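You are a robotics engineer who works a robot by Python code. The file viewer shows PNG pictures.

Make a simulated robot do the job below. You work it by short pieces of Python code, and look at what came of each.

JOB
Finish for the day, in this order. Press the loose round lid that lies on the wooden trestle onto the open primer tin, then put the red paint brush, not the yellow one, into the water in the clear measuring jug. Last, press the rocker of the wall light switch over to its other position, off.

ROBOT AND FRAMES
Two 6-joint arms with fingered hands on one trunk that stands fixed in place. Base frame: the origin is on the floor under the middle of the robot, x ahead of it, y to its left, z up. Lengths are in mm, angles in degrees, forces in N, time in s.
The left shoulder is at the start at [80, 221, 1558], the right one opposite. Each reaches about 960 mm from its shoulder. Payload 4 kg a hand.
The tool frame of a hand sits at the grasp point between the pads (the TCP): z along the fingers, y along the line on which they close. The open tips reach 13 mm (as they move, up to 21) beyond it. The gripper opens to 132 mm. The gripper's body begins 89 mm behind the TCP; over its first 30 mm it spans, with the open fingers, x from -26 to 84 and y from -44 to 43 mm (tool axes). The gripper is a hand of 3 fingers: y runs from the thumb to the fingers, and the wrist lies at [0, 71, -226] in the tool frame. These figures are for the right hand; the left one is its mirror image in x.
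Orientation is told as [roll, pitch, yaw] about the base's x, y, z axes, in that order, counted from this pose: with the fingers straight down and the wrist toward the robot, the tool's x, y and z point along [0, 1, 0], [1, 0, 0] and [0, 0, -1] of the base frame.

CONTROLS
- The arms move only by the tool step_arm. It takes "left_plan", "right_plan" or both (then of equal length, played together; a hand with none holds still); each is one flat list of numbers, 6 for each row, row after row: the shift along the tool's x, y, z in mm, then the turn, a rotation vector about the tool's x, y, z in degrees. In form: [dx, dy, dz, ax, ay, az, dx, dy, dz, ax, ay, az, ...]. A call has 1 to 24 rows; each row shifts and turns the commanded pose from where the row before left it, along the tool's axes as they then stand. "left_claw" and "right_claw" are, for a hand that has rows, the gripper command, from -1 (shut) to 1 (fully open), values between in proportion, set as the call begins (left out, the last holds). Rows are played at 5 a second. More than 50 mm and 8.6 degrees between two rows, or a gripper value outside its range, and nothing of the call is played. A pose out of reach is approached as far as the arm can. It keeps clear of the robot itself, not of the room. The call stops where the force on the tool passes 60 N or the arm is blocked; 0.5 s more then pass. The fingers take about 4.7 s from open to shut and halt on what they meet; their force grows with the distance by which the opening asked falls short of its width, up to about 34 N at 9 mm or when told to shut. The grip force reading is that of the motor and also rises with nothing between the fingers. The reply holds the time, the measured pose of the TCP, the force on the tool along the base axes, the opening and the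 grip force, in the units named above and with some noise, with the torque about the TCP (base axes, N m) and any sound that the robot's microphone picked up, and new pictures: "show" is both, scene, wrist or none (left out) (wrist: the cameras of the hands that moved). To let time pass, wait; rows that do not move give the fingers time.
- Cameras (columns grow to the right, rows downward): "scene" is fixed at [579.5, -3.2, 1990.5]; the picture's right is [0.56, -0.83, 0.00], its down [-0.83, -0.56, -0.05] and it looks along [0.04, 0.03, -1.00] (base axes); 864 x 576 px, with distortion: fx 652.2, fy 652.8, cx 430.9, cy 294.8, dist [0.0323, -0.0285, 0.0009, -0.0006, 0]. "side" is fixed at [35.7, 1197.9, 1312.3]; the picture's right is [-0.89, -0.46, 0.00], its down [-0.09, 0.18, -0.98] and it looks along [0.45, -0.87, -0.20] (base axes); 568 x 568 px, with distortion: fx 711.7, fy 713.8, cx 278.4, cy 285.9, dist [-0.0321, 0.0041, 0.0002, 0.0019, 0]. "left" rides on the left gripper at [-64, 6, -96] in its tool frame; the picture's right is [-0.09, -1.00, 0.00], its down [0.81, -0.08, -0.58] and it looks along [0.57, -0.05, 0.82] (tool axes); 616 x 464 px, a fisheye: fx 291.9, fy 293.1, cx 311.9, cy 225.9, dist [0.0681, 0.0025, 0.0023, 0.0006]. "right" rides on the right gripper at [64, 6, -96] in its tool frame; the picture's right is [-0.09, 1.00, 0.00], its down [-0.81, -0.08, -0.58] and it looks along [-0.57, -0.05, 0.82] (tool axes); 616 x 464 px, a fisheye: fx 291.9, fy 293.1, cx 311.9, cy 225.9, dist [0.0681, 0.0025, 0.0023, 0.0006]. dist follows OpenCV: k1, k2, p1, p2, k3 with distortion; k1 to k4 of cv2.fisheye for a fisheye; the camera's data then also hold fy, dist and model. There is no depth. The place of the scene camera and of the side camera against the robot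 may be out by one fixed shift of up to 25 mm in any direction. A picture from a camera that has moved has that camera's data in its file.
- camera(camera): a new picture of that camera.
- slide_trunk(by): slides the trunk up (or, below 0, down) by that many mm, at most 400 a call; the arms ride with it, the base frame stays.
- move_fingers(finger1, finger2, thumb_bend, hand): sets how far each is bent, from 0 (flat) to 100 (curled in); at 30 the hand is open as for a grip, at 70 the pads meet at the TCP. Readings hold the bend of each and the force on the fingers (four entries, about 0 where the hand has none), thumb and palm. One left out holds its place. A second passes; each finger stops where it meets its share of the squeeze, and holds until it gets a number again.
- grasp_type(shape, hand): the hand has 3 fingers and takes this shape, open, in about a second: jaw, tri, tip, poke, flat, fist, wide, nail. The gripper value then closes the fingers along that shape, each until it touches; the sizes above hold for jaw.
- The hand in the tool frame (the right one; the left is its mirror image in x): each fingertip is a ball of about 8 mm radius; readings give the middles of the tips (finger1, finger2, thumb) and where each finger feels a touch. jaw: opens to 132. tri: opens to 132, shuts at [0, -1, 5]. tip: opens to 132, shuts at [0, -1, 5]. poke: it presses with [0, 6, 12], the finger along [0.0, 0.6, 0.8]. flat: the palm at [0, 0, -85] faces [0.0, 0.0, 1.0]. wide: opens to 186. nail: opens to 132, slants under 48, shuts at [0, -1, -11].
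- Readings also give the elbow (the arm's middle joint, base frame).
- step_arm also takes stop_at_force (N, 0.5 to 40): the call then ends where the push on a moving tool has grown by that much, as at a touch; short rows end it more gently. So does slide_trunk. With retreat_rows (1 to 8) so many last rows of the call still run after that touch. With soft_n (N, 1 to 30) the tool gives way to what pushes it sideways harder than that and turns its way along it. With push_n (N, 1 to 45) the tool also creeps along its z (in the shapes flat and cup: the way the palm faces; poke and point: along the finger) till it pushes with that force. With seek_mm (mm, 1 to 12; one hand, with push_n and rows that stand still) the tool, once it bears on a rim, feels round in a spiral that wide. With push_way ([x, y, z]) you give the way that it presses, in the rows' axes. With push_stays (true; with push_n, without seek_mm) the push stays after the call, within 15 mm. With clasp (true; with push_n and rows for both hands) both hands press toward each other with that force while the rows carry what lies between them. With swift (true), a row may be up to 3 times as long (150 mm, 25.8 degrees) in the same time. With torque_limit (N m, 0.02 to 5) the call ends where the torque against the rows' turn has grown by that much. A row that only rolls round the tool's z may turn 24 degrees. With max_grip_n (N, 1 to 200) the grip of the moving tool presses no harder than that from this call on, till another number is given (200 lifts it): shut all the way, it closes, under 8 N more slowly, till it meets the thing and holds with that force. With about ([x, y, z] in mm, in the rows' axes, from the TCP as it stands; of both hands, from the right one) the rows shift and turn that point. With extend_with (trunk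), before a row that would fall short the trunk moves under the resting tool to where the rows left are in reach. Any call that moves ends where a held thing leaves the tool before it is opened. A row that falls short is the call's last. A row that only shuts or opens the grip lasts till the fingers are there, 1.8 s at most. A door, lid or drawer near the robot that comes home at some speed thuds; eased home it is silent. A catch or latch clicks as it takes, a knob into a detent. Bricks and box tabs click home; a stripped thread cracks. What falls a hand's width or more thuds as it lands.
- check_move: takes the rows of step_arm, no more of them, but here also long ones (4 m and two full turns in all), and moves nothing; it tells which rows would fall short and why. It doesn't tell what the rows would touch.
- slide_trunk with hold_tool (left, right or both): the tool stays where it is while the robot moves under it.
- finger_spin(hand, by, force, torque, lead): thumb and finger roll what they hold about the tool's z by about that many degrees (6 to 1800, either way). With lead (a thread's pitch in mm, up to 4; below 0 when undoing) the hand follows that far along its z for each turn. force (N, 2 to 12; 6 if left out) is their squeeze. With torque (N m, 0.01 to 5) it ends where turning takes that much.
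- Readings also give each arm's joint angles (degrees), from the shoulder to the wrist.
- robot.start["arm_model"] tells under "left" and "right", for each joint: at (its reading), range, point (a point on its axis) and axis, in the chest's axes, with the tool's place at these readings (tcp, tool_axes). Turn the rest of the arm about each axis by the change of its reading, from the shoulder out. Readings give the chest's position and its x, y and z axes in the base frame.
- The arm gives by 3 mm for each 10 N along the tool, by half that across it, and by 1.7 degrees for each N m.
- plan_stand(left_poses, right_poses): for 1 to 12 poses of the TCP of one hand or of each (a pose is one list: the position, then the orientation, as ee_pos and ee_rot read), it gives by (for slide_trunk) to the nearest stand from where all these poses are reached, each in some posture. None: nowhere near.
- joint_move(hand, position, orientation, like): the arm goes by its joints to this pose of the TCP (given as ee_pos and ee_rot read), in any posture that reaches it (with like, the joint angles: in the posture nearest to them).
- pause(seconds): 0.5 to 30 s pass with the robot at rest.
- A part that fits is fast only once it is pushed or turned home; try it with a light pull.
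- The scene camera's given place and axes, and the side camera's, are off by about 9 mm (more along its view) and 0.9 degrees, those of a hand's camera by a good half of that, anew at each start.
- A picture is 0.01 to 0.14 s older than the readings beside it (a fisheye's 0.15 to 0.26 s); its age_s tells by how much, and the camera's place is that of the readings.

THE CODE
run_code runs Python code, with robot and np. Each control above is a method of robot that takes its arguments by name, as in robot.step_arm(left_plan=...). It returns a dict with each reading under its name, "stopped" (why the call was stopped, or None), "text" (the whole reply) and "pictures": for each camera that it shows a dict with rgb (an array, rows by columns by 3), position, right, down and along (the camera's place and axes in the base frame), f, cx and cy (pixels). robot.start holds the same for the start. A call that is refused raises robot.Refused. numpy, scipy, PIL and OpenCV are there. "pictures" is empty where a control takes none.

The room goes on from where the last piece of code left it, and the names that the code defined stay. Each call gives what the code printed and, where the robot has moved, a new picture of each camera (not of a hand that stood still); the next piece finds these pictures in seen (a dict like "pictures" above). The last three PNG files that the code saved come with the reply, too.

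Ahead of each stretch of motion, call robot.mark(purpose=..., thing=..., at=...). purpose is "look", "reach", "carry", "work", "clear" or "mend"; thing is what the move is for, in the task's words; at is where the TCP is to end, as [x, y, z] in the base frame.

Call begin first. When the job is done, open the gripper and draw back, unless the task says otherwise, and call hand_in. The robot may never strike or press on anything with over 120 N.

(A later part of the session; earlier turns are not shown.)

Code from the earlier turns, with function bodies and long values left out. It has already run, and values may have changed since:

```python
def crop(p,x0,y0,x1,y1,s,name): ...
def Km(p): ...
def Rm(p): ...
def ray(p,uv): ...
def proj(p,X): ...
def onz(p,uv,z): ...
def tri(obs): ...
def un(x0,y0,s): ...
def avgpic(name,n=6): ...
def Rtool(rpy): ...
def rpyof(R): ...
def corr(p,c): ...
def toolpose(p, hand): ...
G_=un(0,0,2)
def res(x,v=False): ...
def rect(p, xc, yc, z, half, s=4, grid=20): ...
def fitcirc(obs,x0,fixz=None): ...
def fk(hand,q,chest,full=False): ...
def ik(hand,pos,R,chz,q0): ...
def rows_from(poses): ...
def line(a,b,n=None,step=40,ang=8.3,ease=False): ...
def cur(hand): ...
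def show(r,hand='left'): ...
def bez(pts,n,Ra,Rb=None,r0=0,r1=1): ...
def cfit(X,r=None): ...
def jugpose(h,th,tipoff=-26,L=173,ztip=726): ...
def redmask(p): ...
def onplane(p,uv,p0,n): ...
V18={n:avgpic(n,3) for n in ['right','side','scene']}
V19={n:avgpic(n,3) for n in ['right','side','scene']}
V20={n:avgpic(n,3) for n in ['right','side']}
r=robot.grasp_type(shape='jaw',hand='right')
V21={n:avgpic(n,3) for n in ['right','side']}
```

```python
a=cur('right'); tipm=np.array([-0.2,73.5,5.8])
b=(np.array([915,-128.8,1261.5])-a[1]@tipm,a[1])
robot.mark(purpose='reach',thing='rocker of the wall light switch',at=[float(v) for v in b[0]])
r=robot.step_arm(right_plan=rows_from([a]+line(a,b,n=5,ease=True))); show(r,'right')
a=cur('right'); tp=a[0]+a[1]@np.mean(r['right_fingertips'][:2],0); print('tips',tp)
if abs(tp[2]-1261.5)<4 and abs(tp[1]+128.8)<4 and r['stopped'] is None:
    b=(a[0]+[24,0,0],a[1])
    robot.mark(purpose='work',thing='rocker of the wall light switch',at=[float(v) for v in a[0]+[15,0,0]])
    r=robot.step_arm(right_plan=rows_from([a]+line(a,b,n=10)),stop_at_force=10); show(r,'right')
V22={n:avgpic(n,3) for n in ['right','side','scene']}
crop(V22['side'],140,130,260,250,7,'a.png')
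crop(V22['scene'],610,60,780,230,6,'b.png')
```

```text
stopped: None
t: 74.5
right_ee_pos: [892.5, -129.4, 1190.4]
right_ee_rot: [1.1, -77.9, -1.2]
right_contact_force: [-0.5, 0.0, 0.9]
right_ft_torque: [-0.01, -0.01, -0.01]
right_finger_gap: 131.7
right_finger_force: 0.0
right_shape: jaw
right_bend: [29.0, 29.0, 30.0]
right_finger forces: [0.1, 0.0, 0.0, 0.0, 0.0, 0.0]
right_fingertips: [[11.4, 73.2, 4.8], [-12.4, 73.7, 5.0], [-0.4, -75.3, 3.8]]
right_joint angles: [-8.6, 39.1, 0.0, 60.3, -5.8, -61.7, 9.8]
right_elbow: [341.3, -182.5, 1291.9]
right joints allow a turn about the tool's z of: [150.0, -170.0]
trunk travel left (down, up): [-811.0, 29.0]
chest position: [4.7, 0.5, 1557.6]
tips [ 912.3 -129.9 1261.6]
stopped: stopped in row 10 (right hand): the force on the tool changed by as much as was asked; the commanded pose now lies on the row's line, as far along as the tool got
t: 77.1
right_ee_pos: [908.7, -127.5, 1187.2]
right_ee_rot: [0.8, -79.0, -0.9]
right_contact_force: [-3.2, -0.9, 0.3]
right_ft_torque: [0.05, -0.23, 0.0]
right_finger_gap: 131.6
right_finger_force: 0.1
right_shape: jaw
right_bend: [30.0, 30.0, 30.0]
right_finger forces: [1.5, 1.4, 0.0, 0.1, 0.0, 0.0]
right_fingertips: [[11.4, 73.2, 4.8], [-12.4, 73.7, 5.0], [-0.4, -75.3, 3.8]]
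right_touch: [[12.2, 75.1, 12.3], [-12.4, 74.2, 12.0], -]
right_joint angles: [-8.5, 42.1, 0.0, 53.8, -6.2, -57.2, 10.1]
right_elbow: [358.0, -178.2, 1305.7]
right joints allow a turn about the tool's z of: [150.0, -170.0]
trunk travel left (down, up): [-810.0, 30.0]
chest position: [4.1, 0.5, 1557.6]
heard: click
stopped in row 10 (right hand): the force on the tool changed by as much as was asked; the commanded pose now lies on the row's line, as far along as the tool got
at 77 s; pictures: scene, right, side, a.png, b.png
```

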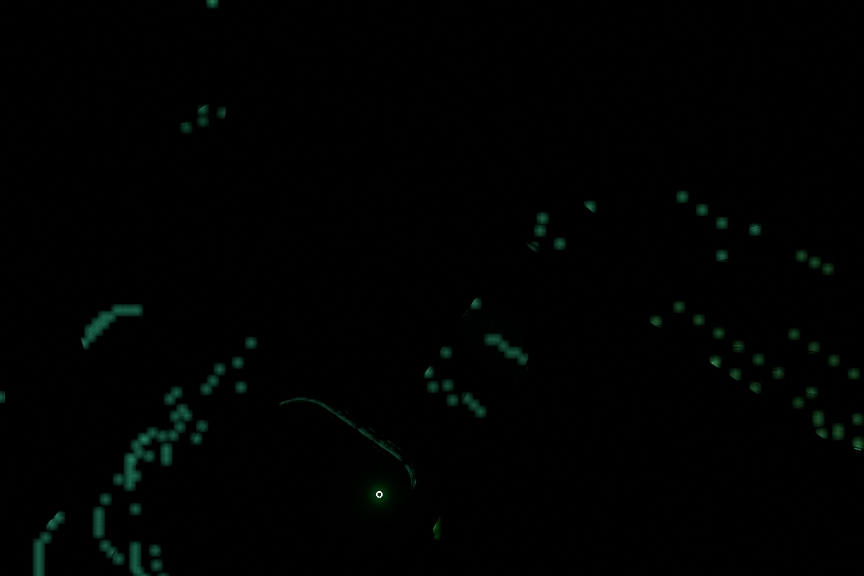

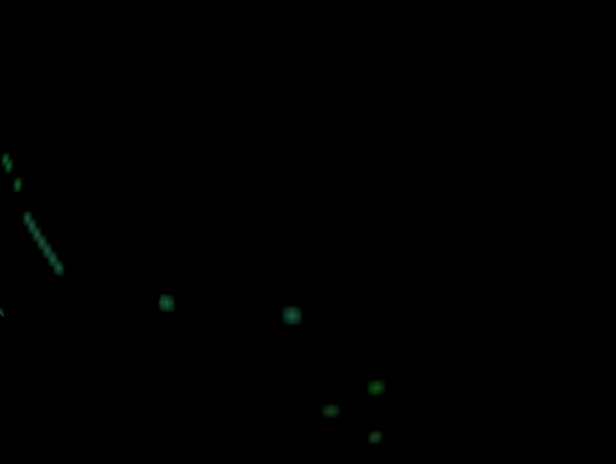

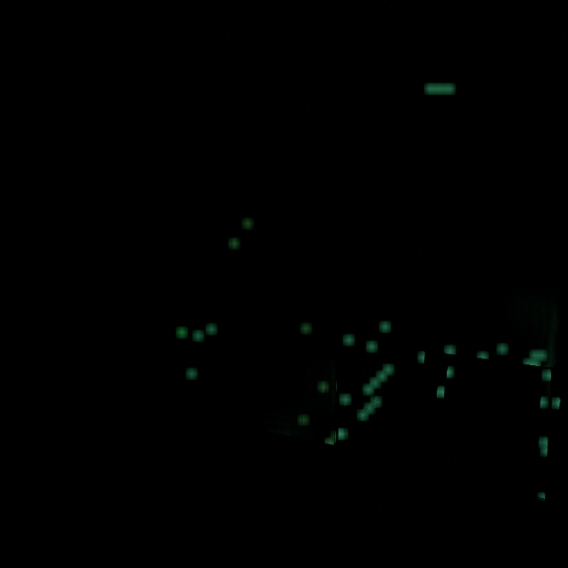

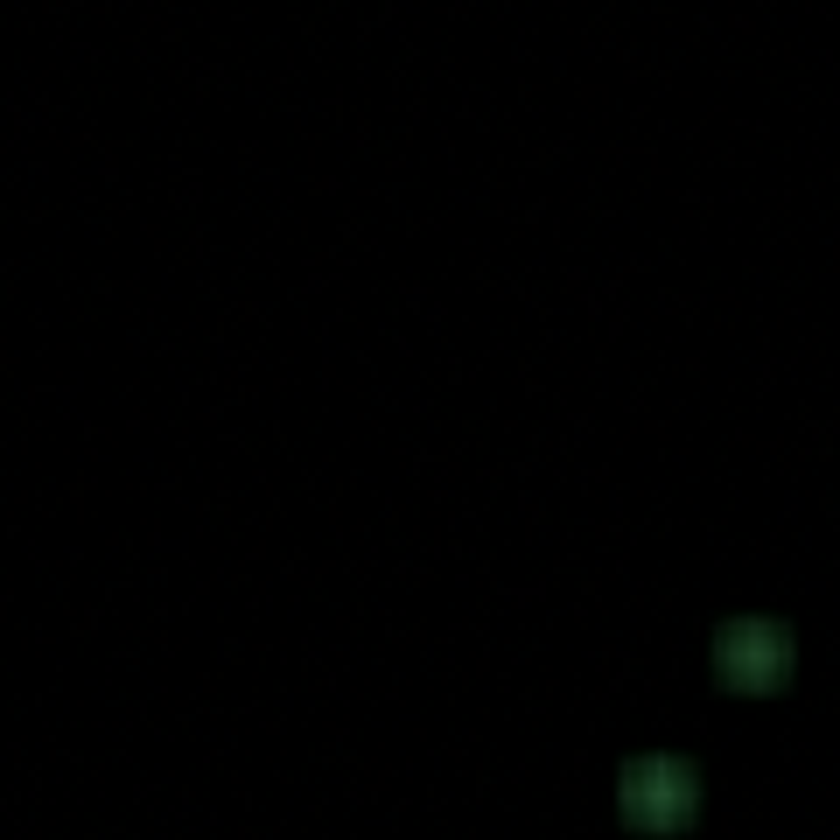

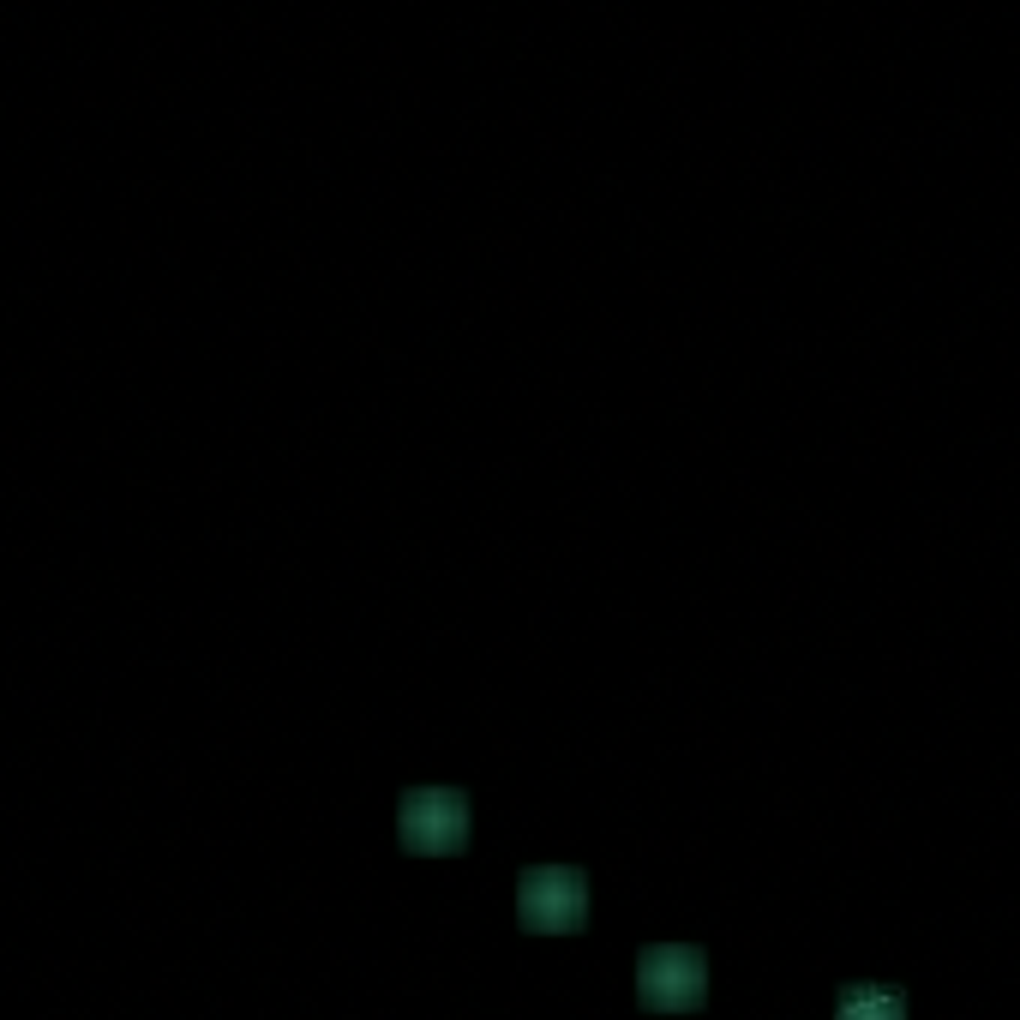

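```python
a=cur('right'); b=(a[0]+[-140,-15,0],a[1])
robot.mark(purpose='clear',thing='rocker of the wall light switch',at=[float(v) for v in b[0]])
r=robot.step_arm(right_plan=rows_from([a]+line(a,b,n=9,ease=True)),left_plan=[0]*54,left_claw=1)
print(r['text'])
print({n:float(robot.camera(camera=n)['pictures'][n]['rgb'].mean()) for n in ['scene','side']})
```

```text
t: 80.2
left_ee_pos: [683.5, 337.8, 1346.6]
left_ee_rot: [71.0, 0.3, -115.2]
left_contact_force: [-0.4, 0.5, 1.2]
left_ft_torque: [0.01, 0.03, -0.02]
left_finger_gap: 131.9
left_finger_force: 0.1
left_shape: jaw
left_bend: [30.0, 30.0, 30.0]
left_finger forces: [0.0, 0.0, 0.0, 0.0, 0.0, 0.0]
left_fingertips: [[-11.9, 73.7, 4.3], [12.2, 74.0, 5.3], [0.1, -75.4, 4.2]]
left_joint angles: [20.7, 15.0, 0.0, 120.0, 4.8, -59.2, -106.2]
left_elbow: [202.9, 266.1, 1205.8]
right_ee_pos: [770.9, -141.7, 1189.3]
right_ee_rot: [-0.2, -77.8, 0.2]
right_contact_force: [-0.2, 0.0, 1.1]
right_ft_torque: [-0.01, -0.02, 0.0]
right_finger_gap: 132.0
right_finger_force: 0.1
right_shape: jaw
right_bend: [30.0, 30.0, 30.0]
right_finger forces: [0.1, 0.0, 0.1, 0.1, 0.0, 0.0]
right_fingertips: [[11.6, 74.1, 5.8], [-12.4, 73.7, 5.0], [-0.4, -75.3, 3.8]]
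right_joint angles: [-9.2, 18.6, 0.0, 93.5, -5.8, -74.6, 8.8]
right_elbow: [234.0, -195.9, 1213.2]
left joints allow a turn about the tool's z of: [40.0, -90.0]
right joints allow a turn about the tool's z of: [160.0, -180.0]
trunk travel left (down, up): [-810.0, 30.0]
chest position: [4.2, 1.0, 1558.3]
chest axes: [[1.0, 0.0, -0.0026], [0.0, 1.0, -0.0005], [0.0026, 0.0005, 1.0]]
{'scene': 1.3049165702160495, 'side': 0.7924570604377439}
at 80 s; pictures: scene, right, left, side
```

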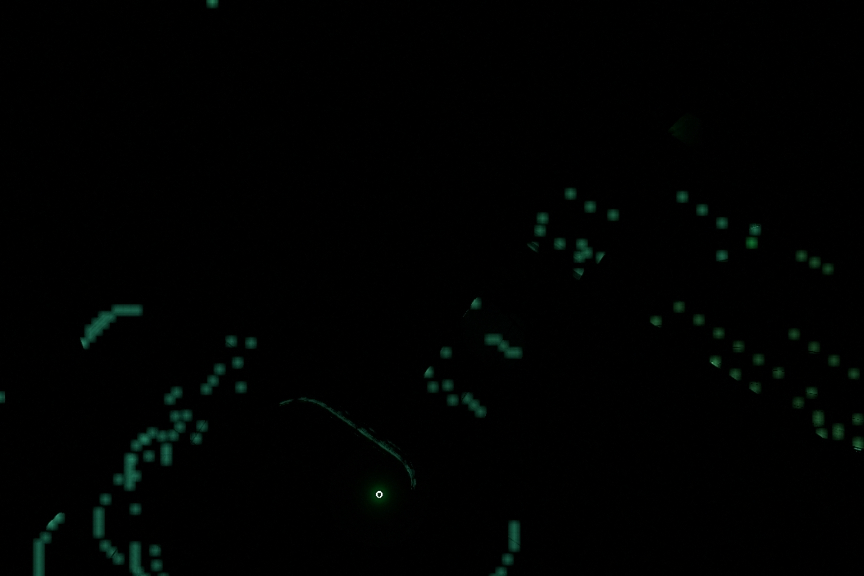

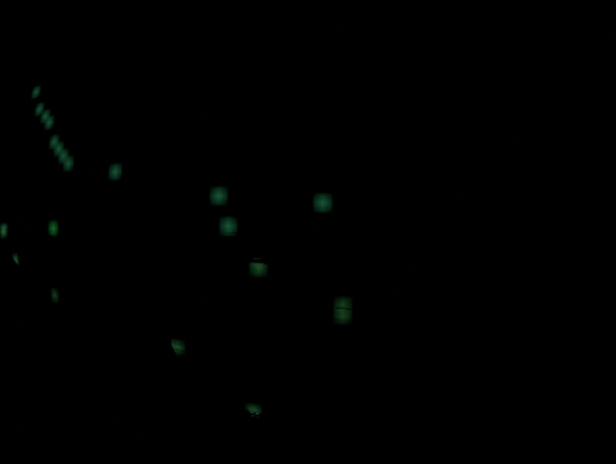

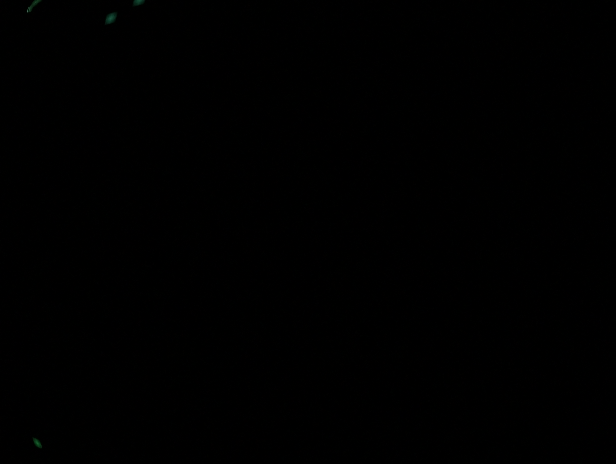

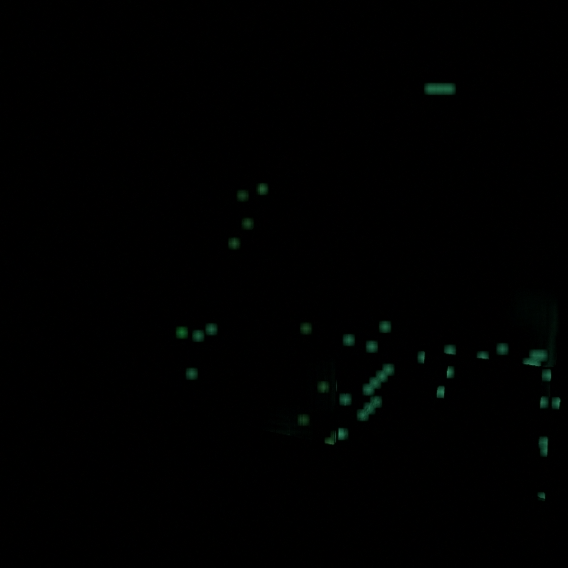

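Request:
hand_in()

```text
Handed in.
```

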